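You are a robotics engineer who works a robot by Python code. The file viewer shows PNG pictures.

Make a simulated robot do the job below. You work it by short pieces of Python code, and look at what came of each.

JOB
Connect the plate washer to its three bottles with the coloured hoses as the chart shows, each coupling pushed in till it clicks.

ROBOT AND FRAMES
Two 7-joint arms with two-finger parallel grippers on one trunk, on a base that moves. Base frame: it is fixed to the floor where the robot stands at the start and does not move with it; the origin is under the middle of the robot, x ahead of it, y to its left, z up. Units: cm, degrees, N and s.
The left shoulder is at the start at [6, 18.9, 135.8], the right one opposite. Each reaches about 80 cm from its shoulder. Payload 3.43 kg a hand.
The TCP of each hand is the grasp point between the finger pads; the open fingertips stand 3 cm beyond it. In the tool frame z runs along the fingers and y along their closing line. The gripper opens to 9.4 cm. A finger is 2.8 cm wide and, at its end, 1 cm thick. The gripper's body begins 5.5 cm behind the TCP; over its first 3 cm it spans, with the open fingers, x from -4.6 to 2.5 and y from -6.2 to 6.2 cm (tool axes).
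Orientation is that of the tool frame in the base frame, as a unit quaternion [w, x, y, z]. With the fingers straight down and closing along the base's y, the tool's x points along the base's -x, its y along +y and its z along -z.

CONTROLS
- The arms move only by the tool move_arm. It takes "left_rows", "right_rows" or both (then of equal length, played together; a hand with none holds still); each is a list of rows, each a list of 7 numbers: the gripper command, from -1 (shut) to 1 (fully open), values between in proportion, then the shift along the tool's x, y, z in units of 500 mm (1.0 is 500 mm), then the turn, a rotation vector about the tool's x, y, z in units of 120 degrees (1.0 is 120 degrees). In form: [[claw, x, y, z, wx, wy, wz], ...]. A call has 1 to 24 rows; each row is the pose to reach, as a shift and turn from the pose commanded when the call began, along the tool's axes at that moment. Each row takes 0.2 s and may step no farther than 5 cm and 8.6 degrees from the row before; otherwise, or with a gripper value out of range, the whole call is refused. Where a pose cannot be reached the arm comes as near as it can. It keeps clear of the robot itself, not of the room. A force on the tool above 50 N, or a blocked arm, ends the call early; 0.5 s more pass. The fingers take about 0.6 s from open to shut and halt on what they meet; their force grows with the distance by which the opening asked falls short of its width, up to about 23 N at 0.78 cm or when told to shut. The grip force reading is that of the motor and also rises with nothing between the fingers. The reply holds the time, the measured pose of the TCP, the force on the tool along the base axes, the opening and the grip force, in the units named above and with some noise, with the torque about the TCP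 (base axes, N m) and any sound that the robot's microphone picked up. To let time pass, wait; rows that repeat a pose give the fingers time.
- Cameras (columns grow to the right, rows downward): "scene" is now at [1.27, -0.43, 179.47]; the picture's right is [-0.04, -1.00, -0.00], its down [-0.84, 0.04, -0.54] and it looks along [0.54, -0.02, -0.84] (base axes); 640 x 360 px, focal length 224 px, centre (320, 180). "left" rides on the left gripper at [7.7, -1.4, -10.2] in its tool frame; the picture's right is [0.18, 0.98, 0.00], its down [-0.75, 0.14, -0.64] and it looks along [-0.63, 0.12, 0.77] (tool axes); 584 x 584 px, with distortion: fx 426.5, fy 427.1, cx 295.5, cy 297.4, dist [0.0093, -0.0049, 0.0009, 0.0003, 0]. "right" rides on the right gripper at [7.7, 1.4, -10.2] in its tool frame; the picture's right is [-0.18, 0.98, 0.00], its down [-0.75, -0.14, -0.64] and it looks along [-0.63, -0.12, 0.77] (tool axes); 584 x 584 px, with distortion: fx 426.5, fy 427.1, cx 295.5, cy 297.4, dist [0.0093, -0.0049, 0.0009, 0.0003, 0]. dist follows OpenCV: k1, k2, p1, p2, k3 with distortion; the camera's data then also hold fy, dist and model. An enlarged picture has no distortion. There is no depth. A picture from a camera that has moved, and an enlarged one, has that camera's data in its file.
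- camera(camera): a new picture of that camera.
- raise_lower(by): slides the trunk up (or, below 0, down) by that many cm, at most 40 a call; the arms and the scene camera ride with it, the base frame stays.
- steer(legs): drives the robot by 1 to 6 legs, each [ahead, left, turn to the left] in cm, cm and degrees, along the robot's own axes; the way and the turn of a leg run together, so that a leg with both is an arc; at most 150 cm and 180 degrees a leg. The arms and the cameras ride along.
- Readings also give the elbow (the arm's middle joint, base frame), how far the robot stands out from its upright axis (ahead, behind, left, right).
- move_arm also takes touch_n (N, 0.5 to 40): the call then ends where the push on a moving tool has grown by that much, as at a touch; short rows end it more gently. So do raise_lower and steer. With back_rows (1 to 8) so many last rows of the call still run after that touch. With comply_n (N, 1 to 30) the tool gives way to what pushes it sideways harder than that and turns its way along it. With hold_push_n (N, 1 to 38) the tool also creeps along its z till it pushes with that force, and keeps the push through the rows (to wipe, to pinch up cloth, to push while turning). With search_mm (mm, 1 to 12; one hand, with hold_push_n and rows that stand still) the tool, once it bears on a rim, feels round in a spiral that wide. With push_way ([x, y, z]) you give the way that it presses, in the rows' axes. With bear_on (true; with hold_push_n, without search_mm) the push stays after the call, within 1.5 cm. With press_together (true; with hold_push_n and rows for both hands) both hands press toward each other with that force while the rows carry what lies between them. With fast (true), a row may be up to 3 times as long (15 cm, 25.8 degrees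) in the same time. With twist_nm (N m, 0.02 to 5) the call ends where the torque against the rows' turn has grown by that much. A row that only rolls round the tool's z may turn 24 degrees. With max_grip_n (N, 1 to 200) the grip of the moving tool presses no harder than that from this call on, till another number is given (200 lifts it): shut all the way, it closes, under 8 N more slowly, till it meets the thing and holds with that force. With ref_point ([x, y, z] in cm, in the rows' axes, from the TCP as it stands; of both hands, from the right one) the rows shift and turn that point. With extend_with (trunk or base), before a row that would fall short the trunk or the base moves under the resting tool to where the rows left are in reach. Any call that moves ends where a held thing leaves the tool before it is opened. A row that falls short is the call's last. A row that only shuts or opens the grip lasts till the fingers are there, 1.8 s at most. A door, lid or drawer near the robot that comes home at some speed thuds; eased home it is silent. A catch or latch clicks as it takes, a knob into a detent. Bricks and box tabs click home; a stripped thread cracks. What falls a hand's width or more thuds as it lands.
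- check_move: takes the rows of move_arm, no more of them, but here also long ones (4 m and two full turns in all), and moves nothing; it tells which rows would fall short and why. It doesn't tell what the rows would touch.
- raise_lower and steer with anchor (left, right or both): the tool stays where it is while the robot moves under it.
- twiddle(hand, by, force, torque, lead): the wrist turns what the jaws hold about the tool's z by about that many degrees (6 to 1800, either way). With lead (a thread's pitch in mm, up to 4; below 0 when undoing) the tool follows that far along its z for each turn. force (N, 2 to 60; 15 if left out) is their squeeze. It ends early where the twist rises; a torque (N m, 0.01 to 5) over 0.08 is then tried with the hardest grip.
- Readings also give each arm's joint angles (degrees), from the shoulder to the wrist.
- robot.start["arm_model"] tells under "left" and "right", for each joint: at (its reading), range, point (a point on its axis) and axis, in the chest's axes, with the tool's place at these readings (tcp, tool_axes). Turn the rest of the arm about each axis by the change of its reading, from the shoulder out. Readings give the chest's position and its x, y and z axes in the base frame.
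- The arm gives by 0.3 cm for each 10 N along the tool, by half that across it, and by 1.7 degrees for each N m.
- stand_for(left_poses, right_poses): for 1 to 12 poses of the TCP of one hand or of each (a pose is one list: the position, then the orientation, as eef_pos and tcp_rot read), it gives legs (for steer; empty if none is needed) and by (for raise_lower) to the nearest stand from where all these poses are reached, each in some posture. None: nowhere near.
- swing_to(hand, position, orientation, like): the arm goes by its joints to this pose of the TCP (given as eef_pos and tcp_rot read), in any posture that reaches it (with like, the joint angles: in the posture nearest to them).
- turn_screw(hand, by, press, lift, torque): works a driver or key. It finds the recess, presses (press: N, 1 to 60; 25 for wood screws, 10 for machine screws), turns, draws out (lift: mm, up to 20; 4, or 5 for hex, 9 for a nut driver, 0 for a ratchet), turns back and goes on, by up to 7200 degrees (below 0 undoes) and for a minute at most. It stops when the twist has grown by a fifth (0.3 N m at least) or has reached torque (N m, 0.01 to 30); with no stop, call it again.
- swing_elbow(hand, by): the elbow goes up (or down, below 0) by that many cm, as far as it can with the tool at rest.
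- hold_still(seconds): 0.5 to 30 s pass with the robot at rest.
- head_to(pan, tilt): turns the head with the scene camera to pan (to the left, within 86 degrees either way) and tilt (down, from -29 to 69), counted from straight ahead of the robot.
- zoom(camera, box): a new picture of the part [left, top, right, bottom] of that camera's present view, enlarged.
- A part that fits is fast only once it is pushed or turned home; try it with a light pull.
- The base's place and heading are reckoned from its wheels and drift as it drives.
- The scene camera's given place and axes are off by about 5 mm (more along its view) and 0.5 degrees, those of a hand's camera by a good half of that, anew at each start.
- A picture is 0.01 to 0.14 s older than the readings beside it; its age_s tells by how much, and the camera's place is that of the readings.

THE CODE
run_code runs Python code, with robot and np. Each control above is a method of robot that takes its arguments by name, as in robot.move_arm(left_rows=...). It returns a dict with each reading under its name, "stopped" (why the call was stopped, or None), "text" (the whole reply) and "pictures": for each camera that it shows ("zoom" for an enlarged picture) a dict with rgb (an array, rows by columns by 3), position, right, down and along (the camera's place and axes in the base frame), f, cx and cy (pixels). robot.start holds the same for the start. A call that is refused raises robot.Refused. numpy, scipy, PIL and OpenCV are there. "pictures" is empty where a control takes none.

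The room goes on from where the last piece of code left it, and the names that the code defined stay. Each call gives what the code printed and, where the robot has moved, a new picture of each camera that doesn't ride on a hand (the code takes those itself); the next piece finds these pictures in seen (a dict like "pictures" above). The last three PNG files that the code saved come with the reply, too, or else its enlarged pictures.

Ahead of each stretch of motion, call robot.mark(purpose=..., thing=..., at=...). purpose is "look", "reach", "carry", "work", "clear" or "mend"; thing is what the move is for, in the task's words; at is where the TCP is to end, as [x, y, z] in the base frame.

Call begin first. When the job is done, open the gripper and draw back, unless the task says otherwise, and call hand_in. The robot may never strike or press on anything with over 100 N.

Request:
begin()

```text
The code runs in /workdir/runs/start0.
time: 0.0
left_eef_pos: [28.6, 1.55, 133.47]
left_tcp_rot: [-0.001, 0.0, 1.0, 0.0]
left_ft_force: [-1.5, 0.7, -0.4]
left_torque: [0.0, -0.01, 0.01]
left_gripper_width: 9.4
left_gripper_force: 0.1
left_joint angles: [-37.4, 3.7, -2.9, 126.3, 0.0, 52.8, 37.4]
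left_elbow: [9.72, 15.83, 167.33]
right_eef_pos: [30.35, -28.24, 128.23]
right_tcp_rot: [0.0, 0.0, 1.0, 0.0]
right_ft_force: [0.5, 0.1, 0.7]
right_torque: [0.04, 0.01, -0.02]
right_gripper_width: 9.36
right_gripper_force: 0.1
right_joint angles: [20.6, -3.0, 13.2, 128.2, 0.0, 41.6, -20.6]
right_elbow: [10.9, -20.84, 166.88]
trunk travel left (down, up): [-93.0, 6.0]
robot x, y, heading: [0.15, -0.06, -0.1]
stands out: [35.6, 23.0, 28.0, 34.3]
chest position: [0.07, 0.01, 135.78]
chest axes: [[1.0, 0.0, -0.0005], [0.0, 1.0, 0.0006], [0.0005, -0.0006, 1.0]]
head pan, tilt: [-2.6, 57.1]
at 0 s; pictures: scene
```

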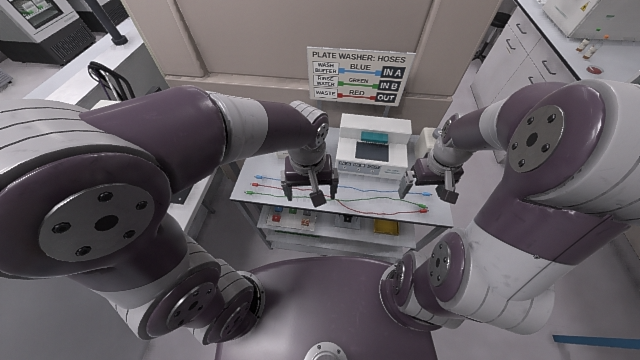

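```python
from PIL import Image
import json
def save(p,name):
    Image.fromarray(np.asarray(p['rgb']).astype(np.uint8)).save(name)
print({k:(v if k not in('pictures',) else list(v.keys())) for k,v in robot.start.items()})
r=robot.zoom(camera='scene',box=[295,35,425,115]); save(r['pictures']['zoom'],'a.png')
r=robot.zoom(camera='scene',box=[220,110,470,250]); save(r['pictures']['zoom'],'b.png')
print({k:v for k,v in r['pictures']['zoom'].items() if k!='rgb'}, r['pictures']['zoom']['rgb'].shape)
```

```text
{'stopped': None, 'text': 'time: 0.0\nleft_eef_pos: [28.6, 1.55, 133.47]\nleft_tcp_rot: [-0.001, 0.0, 1.0, 0.0]\nleft_ft_force: [-1.5, 0.7, -0.4]\nleft_torque: [0.0, -0.01, 0.01]\nleft_gripper_width: 9.4\nleft_gripper_force: 0.1\nleft_joint angles: [-37.4, 3.7, -2.9, 126.3, 0.0, 52.8, 37.4]\nleft_elbow: [9.72, 15.83, 167.33]\nright_eef_pos: [30.35, -28.24, 128.23]\nright_tcp_rot: [0.0, 0.0, 1.0, 0.0]\nright_ft_force: [0.5, 0.1, 0.7]\nright_torque: [0.04, 0.01, -0.02]\nright_gripper_width: 9.36\nright_gripper_force: 0.1\nright_joint angles: [20.6, -3.0, 13.2, 128.2, 0.0, 41.6, -20.6]\nright_elbow: [10.9, -20.84, 166.88]\ntrunk travel left (down, up): [-93.0, 6.0]\nrobot x, y, heading: [0.15, -0.06, -0.1]\nstands out: [35.6, 23.0, 28.0, 34.3]\nchest position: [0.07, 0.01, 135.78]\nchest axes: [[1.0, 0.0, -0.0005], [0.0, 1.0, 0.0006], [0.0005, -0.0006, 1.0]]\nhead pan, tilt: [-2.6, 57.1]', 'time': 0.0, 'left_eef_pos': [28.6, 1.55, 133.47], 'left_tcp_rot': [-0.001, 0.0, 1.0, 0.0], 'left_ft_force': [-1.5, 0.7, -0.4], 'left_torque': [0.0, -0.01, 0.01], 'left_gripper_width': 9.4, 'left_gripper_force': 0.1, 'left_joint angles': [-37.4, 3.7, -2.9, 126.3, 0.0, 52.8, 37.4], 'left_elbow': [9.72, 15.83, 167.33], 'right_eef_pos': [30.35, -28.24, 128.23], 'right_tcp_rot': [0.0, 0.0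, 1.0, 0.0], 'right_ft_force': [0.5, 0.1, 0.7], 'right_torque': [0.04, 0.01, -0.02], 'right_gripper_width': 9.36, 'right_gripper_force': 0.1, 'right_joint angles': [20.6, -3.0, 13.2, 128.2, 0.0, 41.6, -20.6], 'right_elbow': [10.9, -20.84, 166.88], 'trunk travel left (down, up)': [-93.0, 6.0], 'robot x, y, heading': [0.15, -0.06, -0.1], 'stands out': [35.6, 23.0, 28.0, 34.3], 'chest position': [0.07, 0.01, 135.78], 'chest axes': [[1.0, 0.0, -0.0005], [0.0, 1.0, 0.0006], [0.0005, -0.0006, 1.0]], 'head pan, tilt': [-2.6, 57.1], 'pictures': ['scene', 'right', 'left'], 'arm_model': {'left': {'at': [-37.44, 3.72, -2.87, 126.3, -0.01, 52.85, 37.44], 'range': [[-129.0, 129.0], [-18.0, 155.0], [-26.0, 95.0], [2.0, 147.0], [-164.0, 164.0], [-115.0, 55.0], [-172.0, 172.0]], 'point': [[5.93, 18.96, -9.97], [5.93, 18.96, 0.03], [6.74, 18.35, 15.88], [9.67, 16.1, 31.7], [16.81, 10.64, 29.25], [28.45, 1.72, 18.15], [28.46, 1.71, 11.15]], 'axis': [[-0.0005, 0.0006, 1.0], [0.6079, 0.794, -0.0001], [0.6079, 0.794, -0.0001], [0.6079, 0.794, -0.0001], [-0.6332, 0.4849, 0.6033], [0.608, 0.794, 0.0], [-0.0006, 0.0005, 1.0]], 'slides': [False, False, False, False, False, False, False], 'tcp': [28.47, 1.71, -2.35], 'tool_axes': [[-1.0, 0.0001, -0.0006], [0.0001, 1.0, -0.0005], [0.0006, -0.0005, -1.0]]}, 'right': {'at': [20.63, -3.01, 13.22, 128.16, -0.01, 41.62, -20.63], 'range': [[-129.0, 129.0], [-18.0, 155.0], [-26.0, 95.0], [2.0, 147.0], [-164.0, 164.0], [-115.0, 55.0], [-172.0, 172.0]], 'point': [[5.93, -18.81, -9.95], [5.93, -18.8, 0.05], [5.14, -18.5, 15.91], [10.96, -20.69, 30.92], [18.77, -23.63, 26.76], [30.21, -27.94, 13.02], [30.21, -27.94, 6.02]], 'axis': [[0.0005, -0.0006, -1.0], [0.3523, 0.9359, -0.0004], [0.3523, 0.9359, -0.0004], [0.3523, 0.9359, -0.0004], [0.622, -0.2344, -0.7471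], [0.3522, 0.9359, -0.0005], [0.0006, -0.0007, -1.0]], 'slides': [False, False, False, False, False, False, False], 'tcp': [30.22, -27.95, -7.48], 'tool_axes': [[-1.0, -0.0001, -0.0006], [-0.0001, 1.0, -0.0007], [0.0006, -0.0007, -1.0]]}}}
{'position': array([  1.27,  -0.43, 179.47]), 'right': array([-4.49e-02, -9.99e-01, -6.00e-04]), 'down': array([-0.8394,  0.0381, -0.5423]), 'along': array([ 0.5417, -0.0239, -0.8402]), 'f': 572.4, 'cx': 256.0, 'cy': 180.0, 'age_s': 0.046} (360, 640, 3)
at 0 s; pictures: a.png, b.png
```

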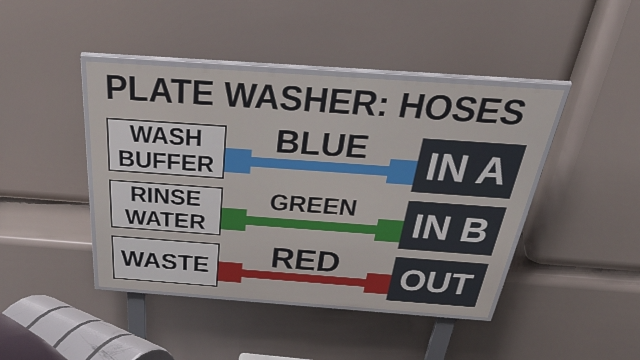

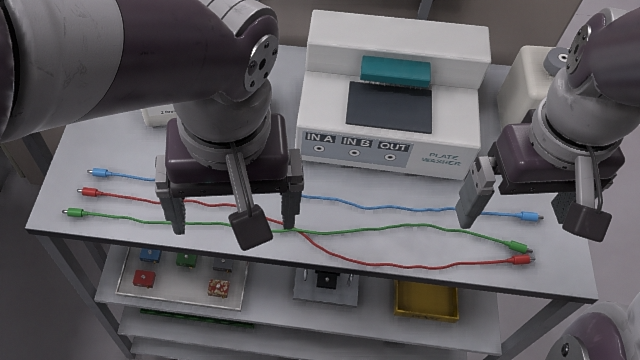

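```python
r=robot.camera(camera='left'); L0=r['pictures']['left']; save(L0,'l.png')
r=robot.camera(camera='right'); R0=r['pictures']['right']; save(R0,'r.png')
print({k:v for k,v in L0.items() if k!='rgb'})
print({k:v for k,v in R0.items() if k!='rgb'})
```

```text
{'position': array([ 21.1 ,   0.16, 143.55]), 'right': array([-0.1826,  0.9832,  0.0022]), 'down': array([0.7546, 0.1387, 0.6414]), 'along': array([ 0.6303,  0.1189, -0.7672]), 'f': 426.5, 'cx': 295.5, 'cy': 297.4, 'fy': 427.1, 'dist': array([ 0.0093, -0.0049,  0.0009,  0.0003,  0.    ]), 'model': 'radial', 'age_s': 0.027}
{'position': array([ 22.7 , -26.78, 138.44]), 'right': array([0.1845, 0.9828, 0.0012]), 'down': array([ 0.7536, -0.1423,  0.6418]), 'along': array([ 0.6309, -0.1176, -0.7669]), 'f': 426.5, 'cx': 295.5, 'cy': 297.4, 'fy': 427.1, 'dist': array([ 0.0093, -0.0049,  0.0009,  0.0003,  0.    ]), 'model': 'radial', 'age_s': 0.045}
at 0 s; pictures: l.png, r.png
```

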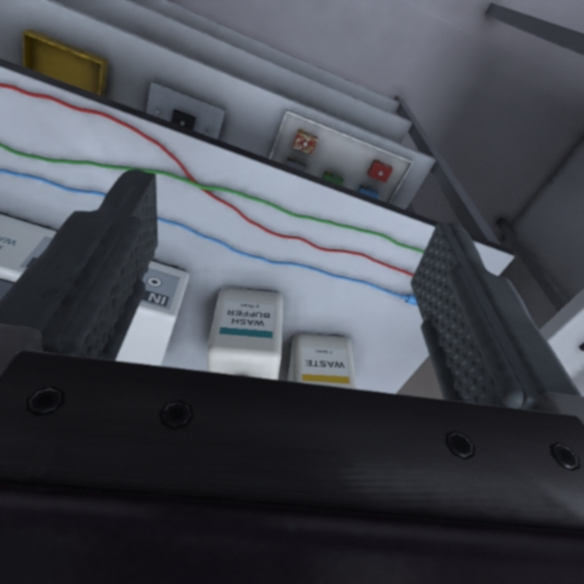

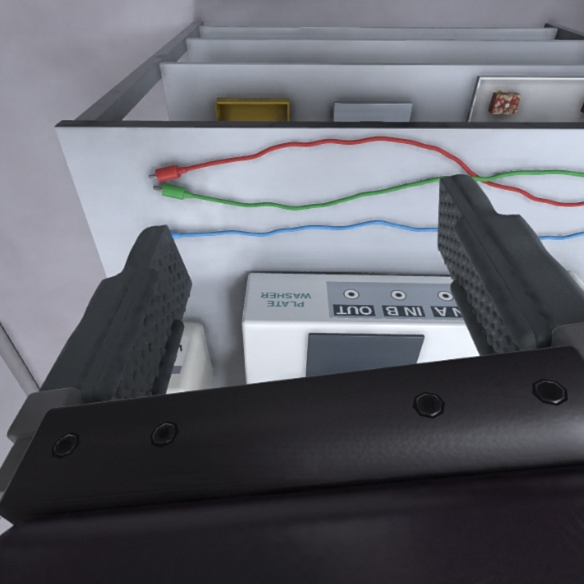

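```python
import cv2
def zoom(cam,box,name=None):
    p=robot.zoom(camera=cam,box=[float(b) for b in box])['pictures']['zoom']
    if name: save(p,name)
    return p
def ray(p,u,v):
    fx=p['f']; fy=p.get('fy',fx)
    if 'dist' in p and p['dist'] is not None:
        K=np.array([[fx,0,p['cx']],[0,fy,p['cy']],[0,0,1.]])
        x,y=cv2.undistortPoints(np.array([[[u,v]]],float),K,np.array(p['dist'],float))[0,0]
    else:
        x=(u-p['cx'])/fx; y=(v-p['cy'])/fy
    d=np.array(p['along'])+x*np.array(p['right'])+y*np.array(p['down'])
    return np.array(p['position'],float), d/np.linalg.norm(d)
def onz(p,u,v,z):
    o,d=ray(p,u,v); return o+d*(z-o[2])/d[2]
def tri(*obs):
    A=np.zeros((3,3)); b=np.zeros(3); rs=[ray(*o) for o in obs]
    for o,d in rs:
        M=np.eye(3)-np.outer(d,d); A+=M; b+=M@o
    X=np.linalg.solve(A,b)
    return X,[round(float(np.linalg.norm(np.cross(X-o,d))),2) for o,d in rs]
def proj(p,X):
    v=np.array(X,float)-np.array(p['position']); z=v@p['along']
    return np.array([p['cx']+p['f']*(v@p['right'])/z, p['cy']+p.get('fy',p['f'])*(v@p['down'])/z])
np.set_printoptions(precision=2,suppress=True)
S1=zoom('scene',[325,145,411,193],'a.png')
S2=zoom('scene',[385,175,456,215+0],'b.png')
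S3=zoom('scene',[225,165,296,205],'c.png')
```

```text
at 0 s; pictures: a.png, b.png, c.png
```

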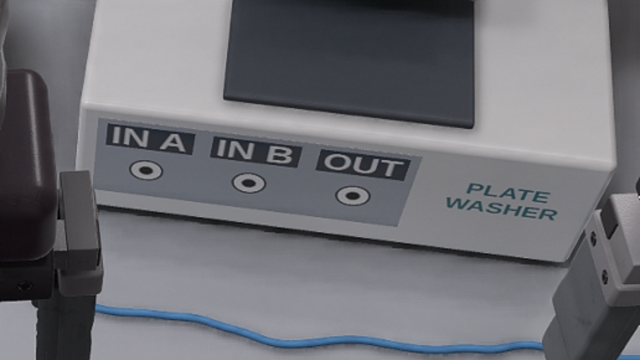

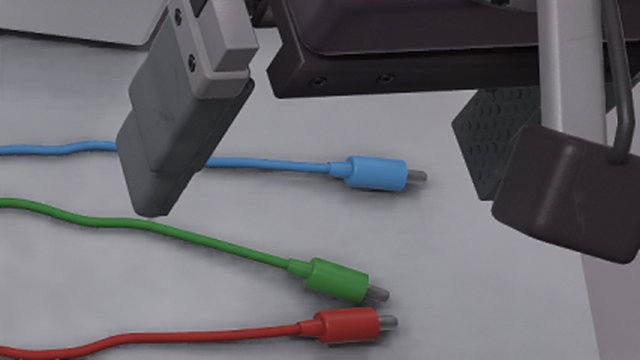

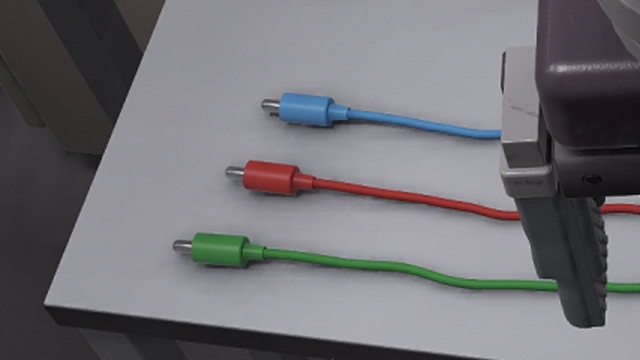

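```python
RZ1=zoom('right',[130,140,230,240],'a.png')
RZ2=zoom('right',[320,230,470,380],'b.png')
LZ1=zoom('left',[180,230,380,430],'c.png')
print(RZ1['rgb'].shape)
```

```text
(584, 584, 3)
at 0 s; pictures: a.png, b.png, c.png
```

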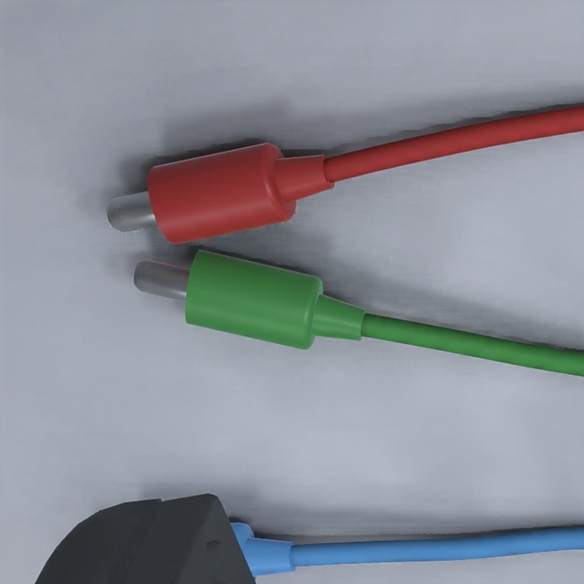

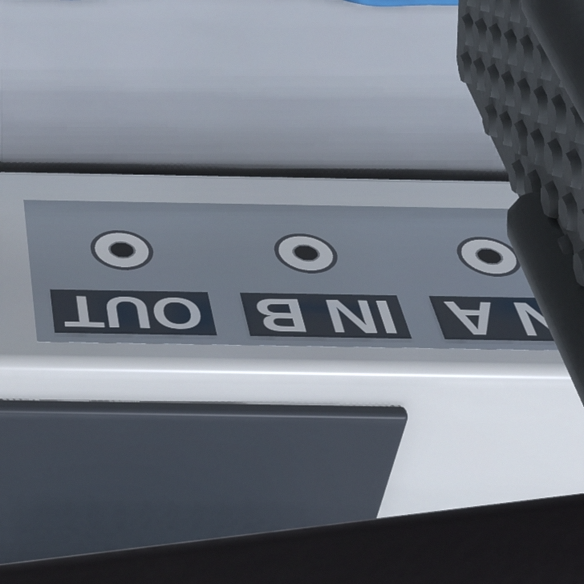

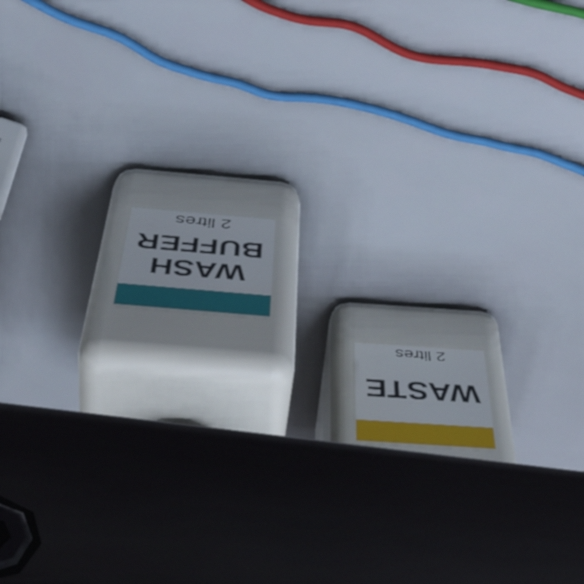

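```python
S4=zoom('scene',[390,115,479,165],'a.png')
S5=zoom('scene',[250,125,339,175],'b.png')
S6=zoom('scene',[200,160,480,318],'c.png')
```

```text
at 0 s; pictures: a.png, b.png, c.png
```

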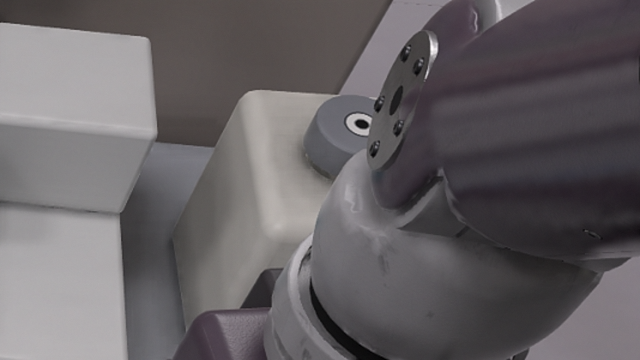

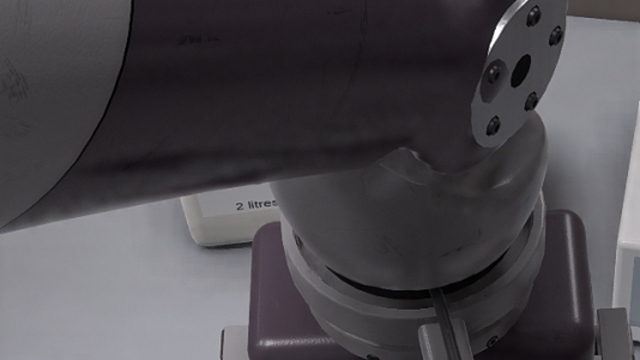

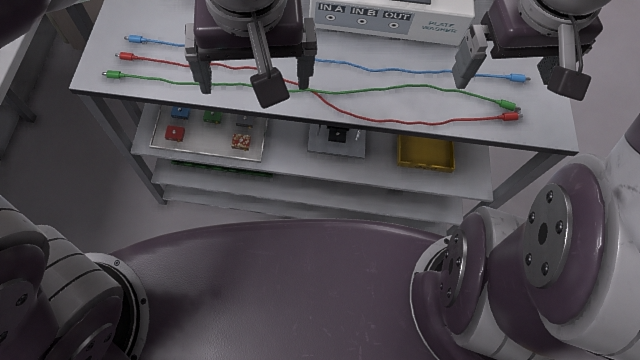

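```python
print('red tip',tri((S2,397,322),(RZ1,108,214)))
print('green tip',tri((S2,388,296),(RZ1,135,276)))
print('red relief end',tri((S2,300,329),(RZ1,330,171)))
print('green relief end',tri((S2,289,265),(RZ1,363,325)))
print('blue relief end',tri((S2,331,169),(RZ1,293,556)))
print('A',tri((S1,146,170),(RZ2,489,256)))
print('B',tri((S1,249,183),(RZ2,306,253)))
print('OUT',tri((S1,352,196),(RZ2,122,250)))
LZ2=zoom('left',[110,230,210,330],'a.png')
LZ3=zoom('left',[370,215,530,375],'b.png')
RZ3=zoom('right',[140,300,260,420],'c.png')
```

```text
red tip (array([ 35.67, -42.73, 102.56]), [0.48, 0.48])
green tip (array([ 36.17, -42.01, 104.  ]), [0.4, 0.4])
red relief end (array([ 36.59, -39.92, 100.13]), [0.41, 0.41])
green relief end (array([ 38.82, -39.73, 101.46]), [0.21, 0.21])
blue relief end (array([ 40.88, -40.69, 105.49]), [0.12, 0.12])
A (array([ 60.86, -14.31,  96.35]), [0.19, 0.19])
B (array([ 59.13, -20.34,  96.95]), [0.23, 0.23])
OUT (array([ 57.47, -26.23,  97.51]), [0.26, 0.26])
at 0 s; pictures: a.png, b.png, c.png
```

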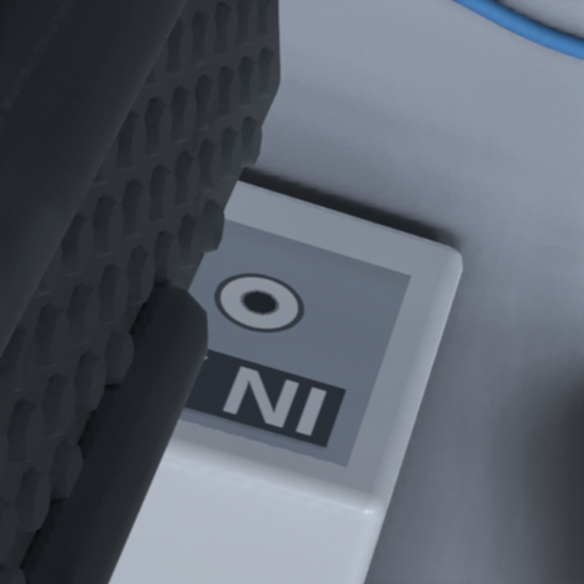

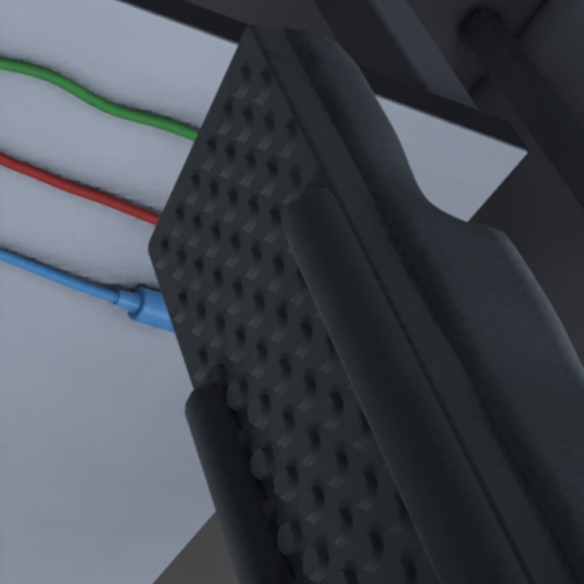

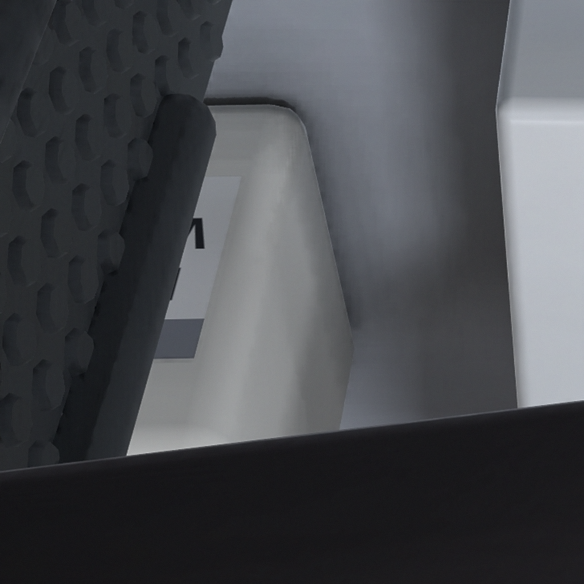

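```python
print('A LR',tri((LZ2,259,301),(RZ2,489,256)))
print('A LS',tri((LZ2,259,301),(S1,146,170)))
print('A all',tri((LZ2,259,301),(RZ2,489,256),(S1,146,170)))
print('blue L relief',tri((LZ3,116,297),(S3,349,114)))
print('table corner',tri((LZ3,527,152),(S3,44,304)))
LZ4=zoom('left',[150,130,250,230],'a.png')
RZ4=zoom('right',[430,130,530,230],'b.png')
S7=zoom('scene',[300,180,371,220],'c.png')
```

```text
A LR (array([ 63.44, -13.33,  93.1 ]), [0.08, 0.08])
A LS (array([ 70.36, -16.06,  84.12]), [0.56, 0.56])
A all (array([ 62.55, -13.81,  94.19]), [0.77, 0.16, 0.92])
blue L relief (array([56.37, 21.97, 97.34]), [0.17, 0.17])
table corner (array([48.56, 36.37, 94.28]), [0.19, 0.19])
at 0 s; pictures: a.png, b.png, c.png
```

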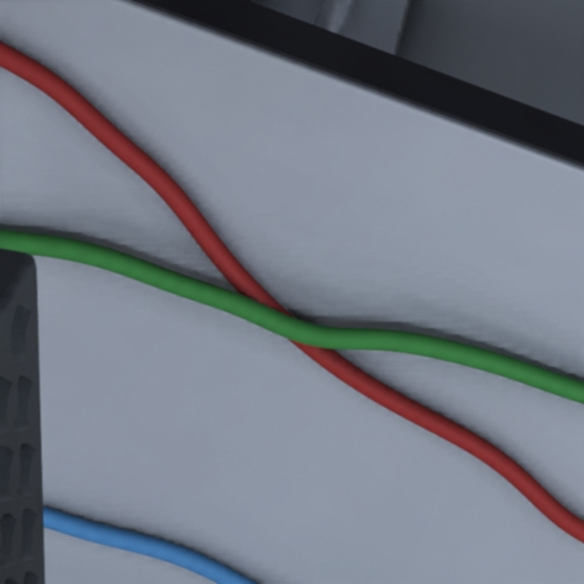

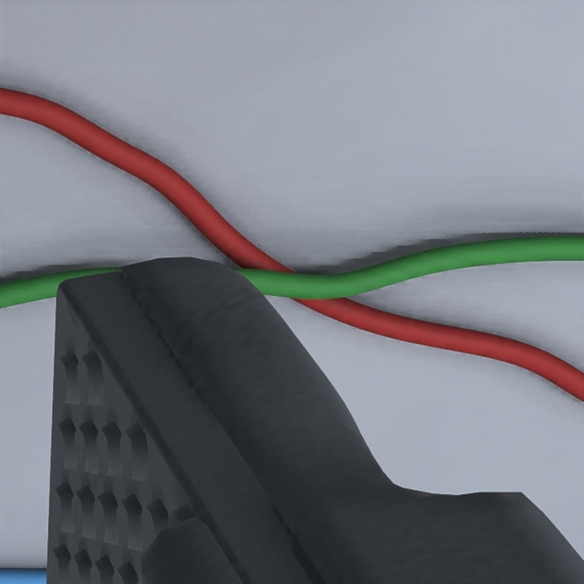

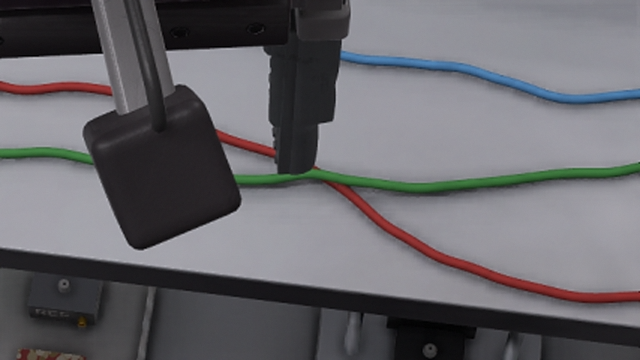

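```python
X,e=tri((LZ4,298,328),(RZ4,297,286)); print('cross',X,e, proj(S7,X))
XA,_=tri((LZ2,259,301),(RZ2,489,256)); print(proj(S1,XA),'vs',146,170)
for zt in (88,89,90):
    print('zt',zt)
    print(' redR tip',onz(RZ1,108,214,zt+1),onz(S2,397,322,zt+1))
    print(' redR rel',onz(RZ1,330,171,zt+1),onz(S2,300,329,zt+1))
    print(' grnR tip',onz(RZ1,135,276,zt+1),onz(S2,388,296,zt+1))
    print(' grnR rel',onz(RZ1,363,325,zt+1),onz(S2,289,265,zt+1))
    print(' bluR tip',onz(S2,426,177,zt+1))
    print(' bluR rel',onz(RZ1,293,556,zt+1),onz(S2,331,169,zt+1))
    print(' bluL rel',onz(LZ3,116,297,zt+1),onz(S3,349,114,zt+1),'tip',onz(S3,262,105,zt+1))
    print(' redL rel',onz(S3,315,182,zt+1),'tip',onz(S3,227,173,zt+1))
    print(' grnL rel',onz(S3,264,253,zt+1),'tip',onz(S3,174,246,zt+1))
    print(' cornerL',onz(LZ3,527,152,zt),onz(S3,44,304,zt))
    print(' cornerR',onz(R0,55,126,zt),onz(S6,577,151,zt))
    print(' washbuf',onz(LZ1,117,168,zt),onz(LZ1,298,180,zt),' waste',onz(LZ1,332,298,zt),onz(LZ1,497,308,zt))
    print(' washer',onz(LZ2,462,245,zt),onz(R0,247,271,zt))
    print(' rinse',onz(RZ3,300,102,zt),onz(RZ3,354,335,zt))
```

```text
cross [49.76 -7.96 87.32] [0.11, 0.11] [285.14 174.04]
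[121.19 170.77] vs 146 170
zt 88
 redR tip [ 41.17 -48.45  89.  ] [ 41.23 -50.45  89.  ]
 redR rel [ 41.13 -43.57  89.  ] [ 41.08 -45.58  89.  ]
 grnR tip [ 42.58 -48.44  89.  ] [ 42.64 -50.44  89.  ]
 grnR rel [ 44.56 -44.07  89.  ] [ 44.55 -46.02  89.  ]
 bluR tip [ 49.2  -54.45  89.  ]
 bluR rel [ 49.78 -47.6   89.  ] [ 49.88 -49.72  89.  ]
 bluL rel [62.5  25.93 89.  ] [62.18 24.2  89.  ] tip [62.98 28.95 89.  ]
 redL rel [57.94 25.6  89.  ] tip [58.71 30.3  89.  ]
 grnL rel [53.74 27.8  89.  ] tip [54.37 32.49 89.  ]
 cornerL [52.31 41.06 88.  ] [51.81 39.05 88.  ]
 cornerR [ 33.77 -56.98  88.  ] [ 34.04 -58.94  88.  ]
 washbuf [66.88 -3.96 88.  ] [65.88  6.33 88.  ]  waste [74.86  9.95 88.  ] [73.85 20.31 88.  ]
 washer [64.59 -9.11 88.  ] [ 57.92 -40.57  88.  ]
 rinse [ 66.24 -50.32  88.  ] [ 77.81 -52.15  88.  ]
zt 89
 redR tip [ 40.79 -48.01  90.  ] [ 40.79 -49.89  90.  ]
 redR rel [ 40.76 -43.23  90.  ] [ 40.64 -45.08  90.  ]
 grnR tip [ 42.18 -48.01  90.  ] [ 42.18 -49.88  90.  ]
 grnR rel [ 44.12 -43.72  90.  ] [ 44.07 -45.52  90.  ]
 bluR tip [ 48.67 -53.85  90.  ]
 bluR rel [ 49.23 -47.18  90.  ] [ 49.34 -49.17  90.  ]
 bluL rel [61.74 25.46 90.  ] [61.51 23.93 90.  ] tip [62.3  28.63 90.  ]
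 redL rel [57.32 25.31 90.  ] tip [58.08 29.97 90.  ]
 grnL rel [53.16 27.48 90.  ] tip [53.79 32.13 90.  ]
 cornerL [51.75 40.32 89.  ] [51.26 38.62 89.  ]
 cornerR [ 33.55 -56.38  89.  ] [ 33.68 -58.3   89.  ]
 washbuf [66.06 -3.89 89.  ] [65.08  6.21 89.  ]  waste [73.89  9.78 89.  ] [72.9  19.95 89.  ]
 washer [63.8  -8.94 89.  ] [ 57.22 -40.3   89.  ]
 rinse [ 65.37 -49.85  89.  ] [ 76.72 -51.65  89.  ]
zt 90
 redR tip [ 40.42 -47.57  91.  ] [ 40.35 -49.34  91.  ]
 redR rel [ 40.39 -42.89  91.  ] [ 40.2  -44.58  91.  ]
 grnR tip [ 41.78 -47.57  91.  ] [ 41.73 -49.33  91.  ]
 grnR rel [ 43.67 -43.37  91.  ] [ 43.59 -45.01  91.  ]
 bluR tip [ 48.14 -53.25  91.  ]
 bluR rel [ 48.69 -46.76  91.  ] [ 48.81 -48.63  91.  ]
 bluL rel [60.98 24.99 91.  ] [60.83 23.66 91.  ] tip [61.61 28.3  91.  ]
 redL rel [56.69 25.02 91.  ] tip [57.44 29.63 91.  ]
 grnL rel [52.58 27.17 91.  ] tip [53.2  31.76 91.  ]
 cornerL [51.19 39.59 90.  ] [50.71 38.19 90.  ]
 cornerR [ 33.34 -55.78  90.  ] [ 33.32 -57.66  90.  ]
 washbuf [65.23 -3.81 90.  ] [64.27  6.1  90.  ]  waste [72.92  9.6  90.  ] [71.95 19.58 90.  ]
 washer [63.02 -8.77 90.  ] [ 56.53 -40.02  90.  ]
 rinse [ 64.51 -49.38  90.  ] [ 75.63 -51.14  90.  ]
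at 0 s; pictures: none, as the robot has not moved
```

```python
RF1=zoom('right',[0,200,230,430],'a.png')
RF2=zoom('right',[374,160,584,370],'b.png')
SF=zoom('scene',[385,150,485,206],'c.png')
```

```text
at 0 s; pictures: a.png, b.png, c.png
```

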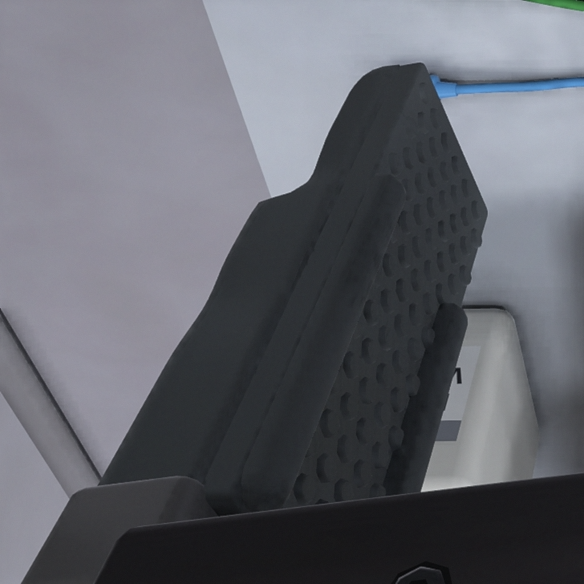

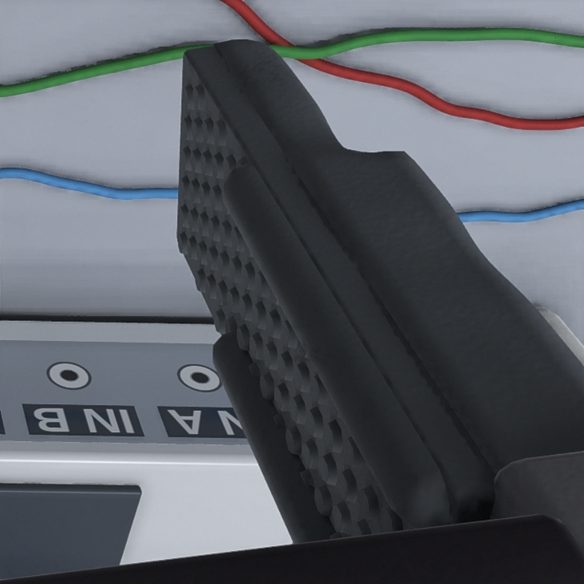

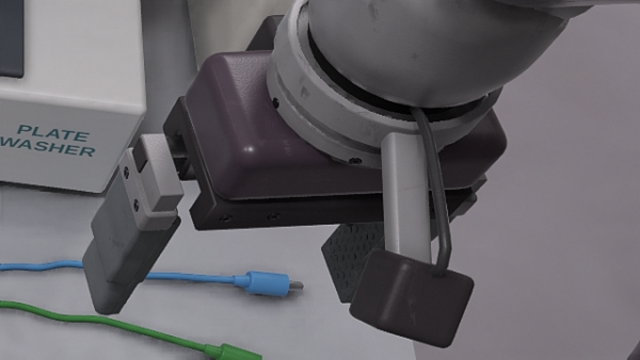

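```python
from scipy.spatial.transform import Rotation as Rot, Slerp
from scipy.optimize import least_squares
def q2R(q): return Rot.from_quat([q[1],q[2],q[3],q[0]]).as_matrix()
def R2q(R):
    q=Rot.from_matrix(R).as_quat(); return [float(q[3]),float(q[0]),float(q[1]),float(q[2])]
st=robot.start
Rr=q2R(st['right_tcp_rot']); pr=np.array(st['right_eef_pos'])
def ontooly(p,u,v,y,Rt,pt):
    o,d=ray(p,u,v); o=Rt.T@(o-pt); d=Rt.T@d
    return o+d*(y-o[1])/d[1]
for uv in [(424,65),(487,212),(462,305)]: print(ontooly(RF1,*uv,-4.68,Rr,pr))
for uv in [(184,50),(178,248),(222,335)]: print(ontooly(RF2,*uv,4.68,Rr,pr))
zc=87.5
# plug dims (green right)
pts={'tip':(135,276),'f1':(198,251),'f2':(186,322),'b1':(323,279),'b2':(308,349),'rel':(363,325)}
P={k:onz(RZ1,*v,zc) for k,v in pts.items()}
for k in P: print(k,P[k])
print(np.linalg.norm(P['f1']-P['f2']),np.linalg.norm(P['f1']-P['b1']),np.linalg.norm(P['tip']-(P['f1']+P['f2'])/2),np.linalg.norm(P['rel']-(P['b1']+P['b2'])/2))
d=np.linalg.norm(P['f1']-RZ1['position']); print('dist',d,RZ1['f'])
# washer face: vertical plane through port A with direction of the table edge
a=onz(RZ2,0,171,87.3); b=onz(RZ2,500,182,87.3); print('bottom edge',a,b,np.degrees(np.arctan2((b-a)[0],(b-a)[1])))
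print('corner top',tri((LZ2,372,510),(S1,88,104)))
def onplane(p,u,v,X0,n):
    o,d=ray(p,u,v); return o+d*((X0-o)@n)/(d@n)
t=(b-a)/np.linalg.norm(b-a); nW=np.array([t[1],-t[0],0]); print(nW)
for uv in [(489,256),(306,253),(122,250),(300,371),(100,366),(300,177),(50,290),(208,292),(52,333),(216,335)]: print(uv,onplane(RZ2,*uv,XA,nW))
for uv in [(372,510),(462,250),(411,276),(346,466)]: print(uv,onplane(LZ2,*uv,XA,nW))
```

```text
[ 0.57 -4.68  3.6 ]
[-2.16 -4.68  3.56]
[-2.24 -4.68  1.45]
[1.54 4.68 1.76]
[-1.01  4.68  1.75]
[-0.91  4.68 -0.08]
tip [ 43.18 -49.1   87.5 ]
f1 [ 42.89 -47.53  87.5 ]
f2 [ 44.43 -48.42  87.5 ]
b1 [ 44.01 -45.08  87.5 ]
b2 [ 45.55 -45.99  87.5 ]
rel [ 45.22 -44.59  87.5 ]
1.7809863035194808 2.690854320469576 1.2228147899867272 1.0451184039017316
dist 58.59003063234863 2493.4
bottom edge [ 60.96 -30.18  87.3 ] [ 65.05 -11.32  87.3 ] 12.252981447252395
corner top (array([ 67.83, -10.72,  95.04]), [0.79, 0.79])
[ 0.98 -0.21  0.  ]
(489, 256) [ 63.43 -13.36  93.23]
(306, 253) [ 62.05 -19.72  93.28]
(122, 250) [ 60.67 -26.08  93.33]
(300, 371) [ 61.77 -21.01  99.33]
(100, 366) [ 60.39 -27.37  99.28]
(300, 177) [ 62.18 -19.12  88.81]
(50, 290) [ 60.1  -28.7   95.56]
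(208, 292) [ 61.25 -23.41  95.49]
(52, 333) [ 60.08 -28.79  97.74]
(216, 335) [ 61.24 -23.45  97.67]
(372, 510) [64.34 -9.19 99.09]
(462, 250) [64.37 -9.02 88.49]
(411, 276) [ 64.15 -10.05  90.21]
(346, 466) [ 64.15 -10.07  97.88]
at 0 s; pictures: none, as the robot has not moved
```

```python
AM=robot.start['arm_model']
def fk(hand,q,full=False):
    m=AM[hand]; R=np.eye(3); t=np.zeros(3); pts=[]
    for i in range(7):
        a=np.array(m['axis'][i],float); a/=np.linalg.norm(a); p=np.array(m['point'][i],float)
        pts.append(R@p+t)
        Ri=Rot.from_rotvec(a*np.radians(q[i]-m['at'][i])).as_matrix()
        t=R@(p-Ri@p)+t; R=R@Ri
    P=R@np.array(m['tcp'])+t; Rt=R@np.array(m['tool_axes']).T
    return (P,Rt,pts) if full else (P,Rt)
def ik(hand,P,Rt,q0,chest,w=0.002):
    cp,cR=chest; Pc=cR.T@(P-cp); Rc=cR.T@Rt
    rg=np.array(AM[hand]['range']); q0=np.clip(q0,rg[:,0]+.01,rg[:,1]-.01)
    def f(q):
        p,R=fk(hand,q); return np.r_[p-Pc,20*Rot.from_matrix(Rc.T@R).as_rotvec(),w*(q-q0)]
    s=least_squares(f,q0,bounds=(rg[:,0],rg[:,1]),max_nfev=60)
    return s.x,np.linalg.norm(s.fun[:6])
def Rz(d): return Rot.from_euler('z',d,degrees=True).as_matrix()
def dirv(d): return np.array([np.cos(np.radians(d)),np.sin(np.radians(d)),0.])
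Z=np.array([0,0,1.])
def Rtilt(yaw,th):
    # fingers down, leaning by th toward heading yaw; tool -x toward that heading (camera behind)
    a=dirv(yaw); c,s=np.cos(np.radians(th)),np.sin(np.radians(th))
    z=-Z*c+a*s; x=-a*c-Z*s; x=-(a*c+Z*s)
    return np.array([x,np.cross(z,x),z]).T
def Rvert(yaw,th):
    # plug pointing down; fingers point toward heading yaw, th below the level; camera on top
    return Rtilt(yaw+180,th-90)
TH=18
ax_t=Rtilt(0,TH).T@dirv(0); print(ax_t, Rvert(0,TH)@ax_t, Rvert(0,TH)[:,2])
for cam,p in (('L',L0),('R',R0)):
    print(cam,[ (onz(p,u,0,0)[:2],onz(p,u,0,30)[:2]) for u in (0,292,583)])
def test(u,dz,yl=-40,yr=10):
    chest=(dirv(-11.3)*u+np.array([0,0,135.8+dz]),Rz(-11.3))
    T={'left':[('blueL',(63.8,29,87.5),Rtilt(80,TH)),('buffer',(74,1.8,108),Rvert(yl,TH)),('greenL',(54.9,32.7,87.5),Rtilt(82,TH)),('B',(60.6,-19.4,93.3),Rtilt(-12,TH)),('redL',(59.3,30.5,87.5),Rtilt(81,TH)),('waste',(82,16,108),Rvert(yl+10,TH))],
       'right':[('blueR',(50.3,-50.6,87.5),Rtilt(-98,TH)),('A',(62,-13,93.3),Rtilt(-12,TH)),('greenR',(44.2,-46.8,87.5),Rtilt(-114,TH)),('rinse',(72.5,-57.5,108),Rvert(yr,TH)),('redR',(41.7,-46.5,87.5),Rtilt(-89,TH)),('OUT',(59.3,-25.8,93.3),Rtilt(-12,TH))]}
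    for h in T:
        q=np.array(AM[h]['at']); P0,R0_=fk(h,q); P0=chest[1]@P0+chest[0]; R0_=chest[1]@R0_
        for n,c,R in T[h]:
            P=np.array(c)-R[:,2]*2.3
            sl=Slerp([0,1],Rot.from_matrix([R0_,R])); em=0
            for s in np.linspace(0,1,7)[1:]:
                q,e=ik(h,P0+(P-P0)*s,sl(s).as_matrix(),q,chest); em=max(em,e)
            print(h,n,np.round(q),round(e,2),round(em,2)); P0,R0_=P,R
test(10,-5)
```

```text
[-0.95  0.    0.31] [-0.  0. -1.] [ 0.95 -0.   -0.31]
L [(array([ 48.5, -77.5]), array([ 42.77, -61.27])), (array([33.78,  1.85]), array([31.13,  1.5 ])), (array([19.14, 81.06]), array([19.55, 64.16]))]
R [(array([  20.35, -106.38]), array([ 20.86, -89.13])), (array([ 34.73, -29.84]), array([ 32.12, -29.18])), (array([49.12, 46.46]), array([43.39, 30.59]))]
left blueL [ 20.  65.  31.  61. -45.  24. 113.] 0.0 0.0
left buffer [ 12.  27.  84.  37. 126.  50.  27.] 0.0 0.0
left greenL [ 28.  38.  84.  33. -44.  24. 106.] 0.0 0.0
left B [-33.  54.  49.  36. -21.  27.  50.] 0.0 0.0
left redL [ 23.  45.  77.  27. -37.  29. 101.] 0.0 0.0
left waste [ 26.  47.  80.   2. 106.  44.  52.] 0.0 0.0
right blueR [ 18.  63.  40.  48. -38.  28. 102.] 0.0 0.0
right A [-24.  56.  28.  70. -38.  12.  62.] 0.0 0.0
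right greenR [ 17.  50.  59.  48. -41.  28. 123.] 0.0 0.0
right rinse [34. 86. 20. 10. 88. 52. 70.] 0.0 0.0
right redR [ 20.  33.  95.  24. -42.  23.  96.] 0.0 0.0
right OUT [ -7.  43.  49.  64. -23.   6.  31.] 0.0 0.0
at 0 s; pictures: none, as the robot has not moved
```

```python
def test(u,v,dz,yl=-40,yr=10):
    chest=(dirv(-11.3)*u+dirv(78.7)*v+np.array([0,0,135.8+dz]),Rz(-11.3))
    T={'left':[('blueL',(63.8,29,87.5),Rtilt(80,TH)),('buffer',(74,1.8,108),Rvert(yl,TH)),('greenL',(54.9,32.7,87.5),Rtilt(82,TH)),('B',(60.6,-19.4,93.3),Rtilt(-12,TH)),('redL',(59.3,30.5,87.5),Rtilt(81,TH)),('waste',(82,16,108),Rvert(yl+10,TH))],
       'right':[('blueR',(50.3,-50.6,87.5),Rtilt(-98,TH)),('A',(62,-13,93.3),Rtilt(-12,TH)),('greenR',(44.2,-46.8,87.5),Rtilt(-114,TH)),('rinse',(72.5,-57.5,108),Rvert(yr,TH)),('redR',(41.7,-46.5,87.5),Rtilt(-89,TH)),('OUT',(59.3,-25.8,93.3),Rtilt(-12,TH))]}
    for h in T:
        q=np.array(AM[h]['at']); P0,R0_=fk(h,q); P0=chest[1]@P0+chest[0]; R0_=chest[1]@R0_
        for n,c,R in T[h]:
            P=np.array(c)-R[:,2]*2.3
            sl=Slerp([0,1],Rot.from_matrix([R0_,R])); em=0
            for s in np.linspace(0,1,7)[1:]:
                q,e=ik(h,P0+(P-P0)*s,sl(s).as_matrix(),q,chest,w=0.01); em=max(em,e)
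            print(h,n,np.round(q),round(e,2),round(em,2)); P0,R0_=P,R
test(11,-5,-11,-40,0)
lp=[list(np.array(c)-R[:,2]*2.3)+R2q(R) for c,R in [((63.8,29,87.5),Rtilt(80,TH)),((74,1.8,108),Rvert(-40,TH)),((60.6,-19.4,93.3),Rtilt(-12,TH)),((82,16,108),Rvert(-30,TH))]]
rp=[list(np.array(c)-R[:,2]*2.3)+R2q(R) for c,R in [((50.3,-50.6,87.5),Rtilt(-98,TH)),((62,-13,93.3),Rtilt(-12,TH)),((72.5,-57.5,108),Rvert(0,TH)),((41.7,-46.5,87.5),Rtilt(-89,TH))]]
print(robot.stand_for(left_poses=[[float(x) for x in p] for p in lp],right_poses=[[float(x) for x in p] for p in rp])['text'])
```

```text
left blueL [ 26.  58.  24.  72. -43.  24. 104.] 0.01 0.04
left buffer [ 19.  24.  61.  67. 120.  55.  25.] 0.02 0.06
left greenL [ 35.  31.  70.  54. -45.  22.  99.] 0.07 0.09
left B [-28.  40.  43.  62. -25.  20.  50.] 0.04 0.04
left redL [ 30.  37.  66.  47. -37.  27.  95.] 0.01 0.04
left waste [ 32.  37.  70.  22. 101.  48.  53.] 0.01 0.04
right blueR [ 12.  48.  43.  62. -40.  28. 110.] 0.01 0.05
right A [-31.  49.  27.  72. -29.  19.  58.] 0.04 0.04
right greenR [ 10.  35.  59.  65. -41.  28. 130.] 0.0 0.04
right rinse [ 27.  46.  65.  11. 103.  37.  59.] 0.01 0.06
right redR [ 12.  13.  95.  47. -43.  24. 105.] 0.07 0.07
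right OUT [-15.  30.  55.  65. -21.  13.  35.] 0.05 0.05
legs: [[15.0, -7.5, 0.0]]
by: -10.0
at 0 s; pictures: scene
```

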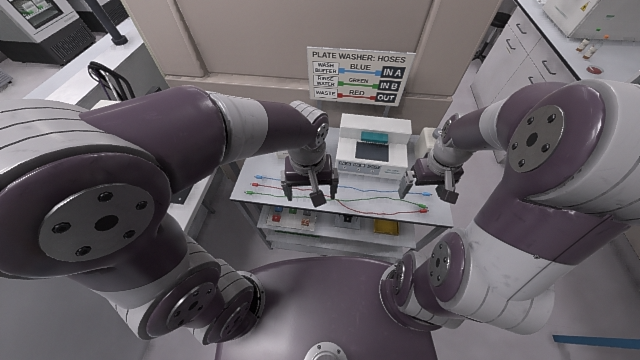

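```python
robot.mark(purpose='reach',thing='blue hose',at=[63.7,28.3,89.7])
r=robot.steer(legs=[[10.3,-6.0,-11.3]]); print(r['stopped'])
r=robot.raise_lower(by=-10); print(r['text']); cur=r
def cam(c,name=None):
    rr=robot.camera(camera=c); p=rr['pictures'][c]
    if name: save(p,name)
    return p
L1=cam('left','l.png'); R1=cam('right','r.png')
print(robot.camera(camera='left').keys())
```

```text
None
time: 3.7
left_eef_pos: [37.83, -10.95, 123.41]
left_tcp_rot: [0.0, 0.094, 0.996, 0.0]
left_ft_force: [0.7, -0.6, 0.0]
left_torque: [0.0, -0.02, 0.04]
left_gripper_width: 9.4
left_gripper_force: 0.0
left_joint angles: [-37.5, 3.5, -2.6, 126.1, 0.0, 53.0, 37.5]
left_elbow: [22.04, 6.93, 157.56]
right_eef_pos: [34.15, -40.32, 118.21]
right_tcp_rot: [0.001, 0.095, 0.995, -0.001]
right_ft_force: [-0.2, 0.2, 0.8]
right_torque: [0.02, 0.04, 0.07]
right_gripper_width: 9.36
right_gripper_force: 0.0
right_joint angles: [20.6, -2.8, 12.7, 128.4, 0.0, 41.7, -20.6]
right_elbow: [16.38, -29.42, 156.47]
trunk travel left (down, up): [-83.0, 16.0]
robot x, y, heading: [9.83, -6.88, -11.1]
stands out: [35.5, 25.8, 28.0, 34.2]
chest position: [9.73, -7.1, 125.73]
chest axes: [[0.982, -0.1888, -0.0003], [0.1888, 0.982, 0.0004], [0.0002, -0.0005, 1.0]]
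head pan, tilt: [-2.6, 57.1]
dict_keys(['stopped', 'text', 'taken', 'pictures'])
at 4 s; pictures: scene, l.png, r.png
```

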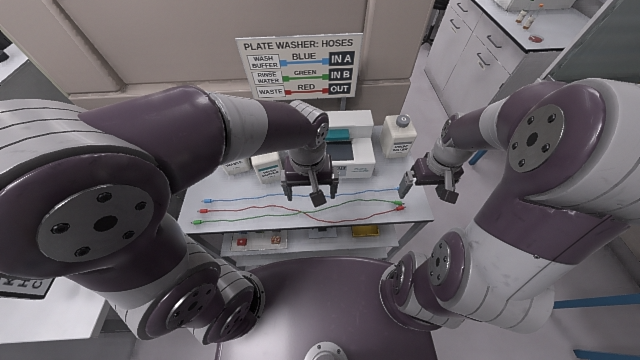

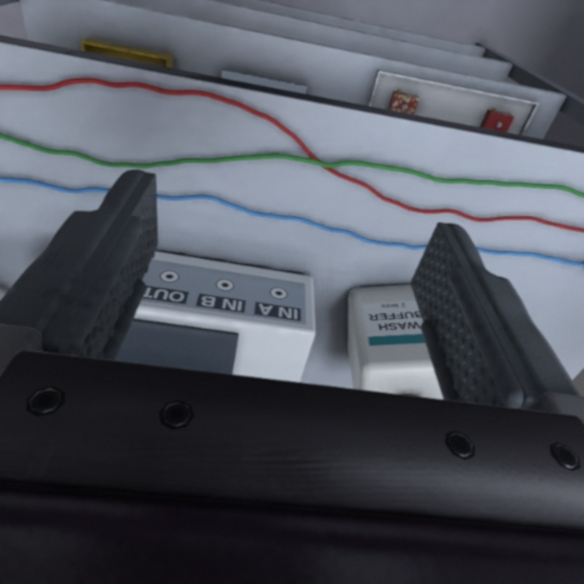

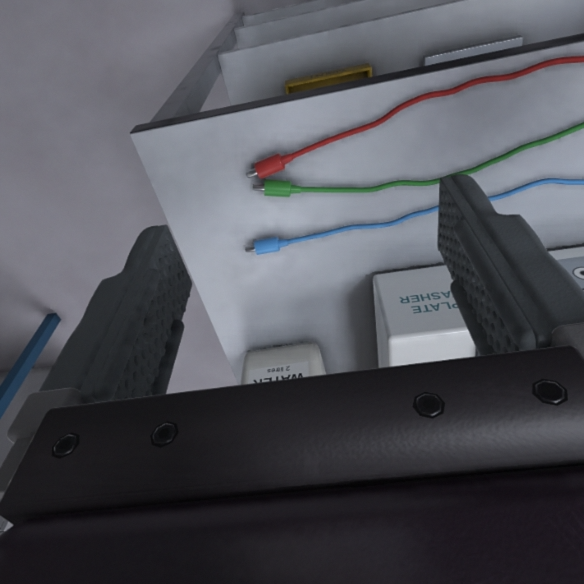

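```python
def state(r,h): return np.array(r[h+'_eef_pos'],float),q2R(r[h+'_tcp_rot'])
L1a=zoom('left',[145,210,325,390],'a.png')
R1a=zoom('right',[210,145,330,265],'b.png')
S1a=zoom('scene',[355,108,448,160],'c.png')
S1b=zoom('scene',[172,188,252,233]); S1c=zoom('scene',[365,182,445,227]); S1d=zoom('scene',[210,140,300,190]); 
L1b=zoom('left',[270,115,370,215]); R1b=zoom('right',[534,245,584,295]); R1c=zoom('right',[100,100,200,200]); S1e=zoom('scene',[270,195,341,235]); 
LF1=zoom('left',[90,150,220,280]); LF2=zoom('left',[380,200,510,330]); RF1b=zoom('right',[120,205,230,315]); RF2b=zoom('right',[400,160,510,270])
for p in (L1,L1a,L1b,LF1): print(p['position'],np.array(p['along'])*100)
st1=cur
```

```text
[ 30.29 -10.68 133.61] [ 64.17  -0.34 -76.69]
[ 30.29 -10.68 133.61] [ 64.17  -0.34 -76.69]
[ 30.29 -10.68 133.61] [ 64.17  -0.34 -76.69]
[ 30.29 -10.68 133.61] [ 64.17  -0.34 -76.69]
at 4 s; pictures: a.png, b.png, c.png
```

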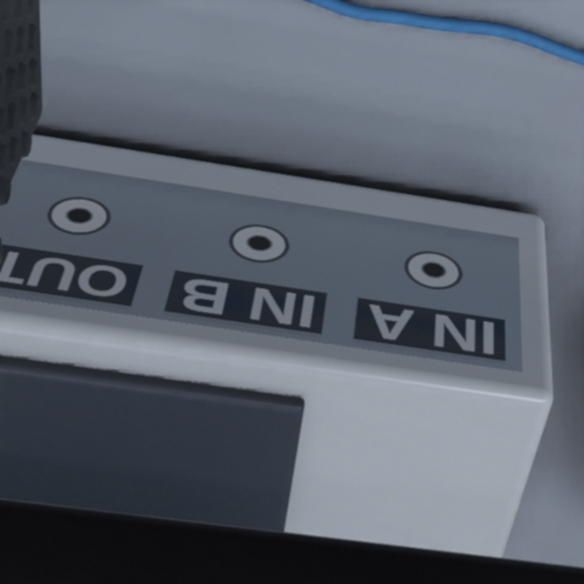

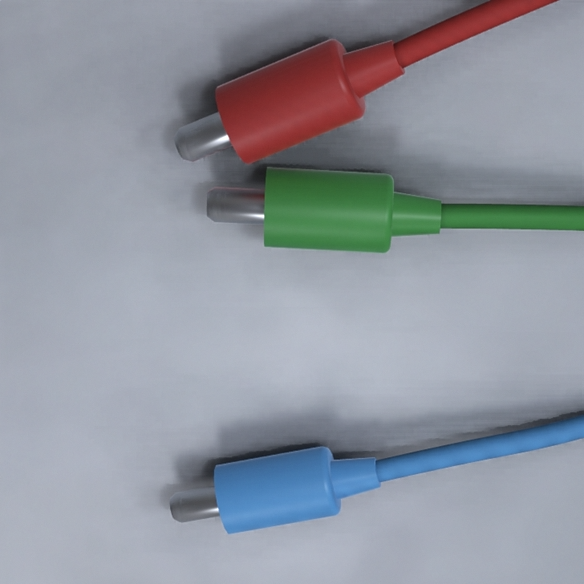

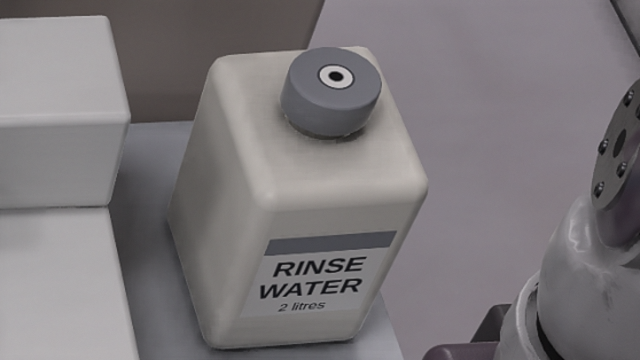

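```python
def montage(ps,name,cols=2):
    ims=[np.asarray(p['rgb'] if isinstance(p,dict) else p).astype(np.uint8) for p in ps]
    h=max(i.shape[0] for i in ims); w=max(i.shape[1] for i in ims); rows=(len(ims)+cols-1)//cols
    M=np.zeros((h*rows,w*cols,3),np.uint8)
    for k,i in enumerate(ims): M[(k//cols)*h:(k//cols)*h+i.shape[0],(k%cols)*w:(k%cols)*w+i.shape[1]]=i
    Image.fromarray(M).save(name)
def bright(p,g=0.6): return (255*(np.asarray(p['rgb'])/255.)**g).astype(np.uint8)
montage([bright(LF1),bright(LF2)],'a.png'); montage([bright(RF1b),bright(RF2b)],'b.png'); montage([S1b,S1c,S1d,S1e],'c.png')
```

```text
at 4 s; pictures: a.png, b.png, c.png
```

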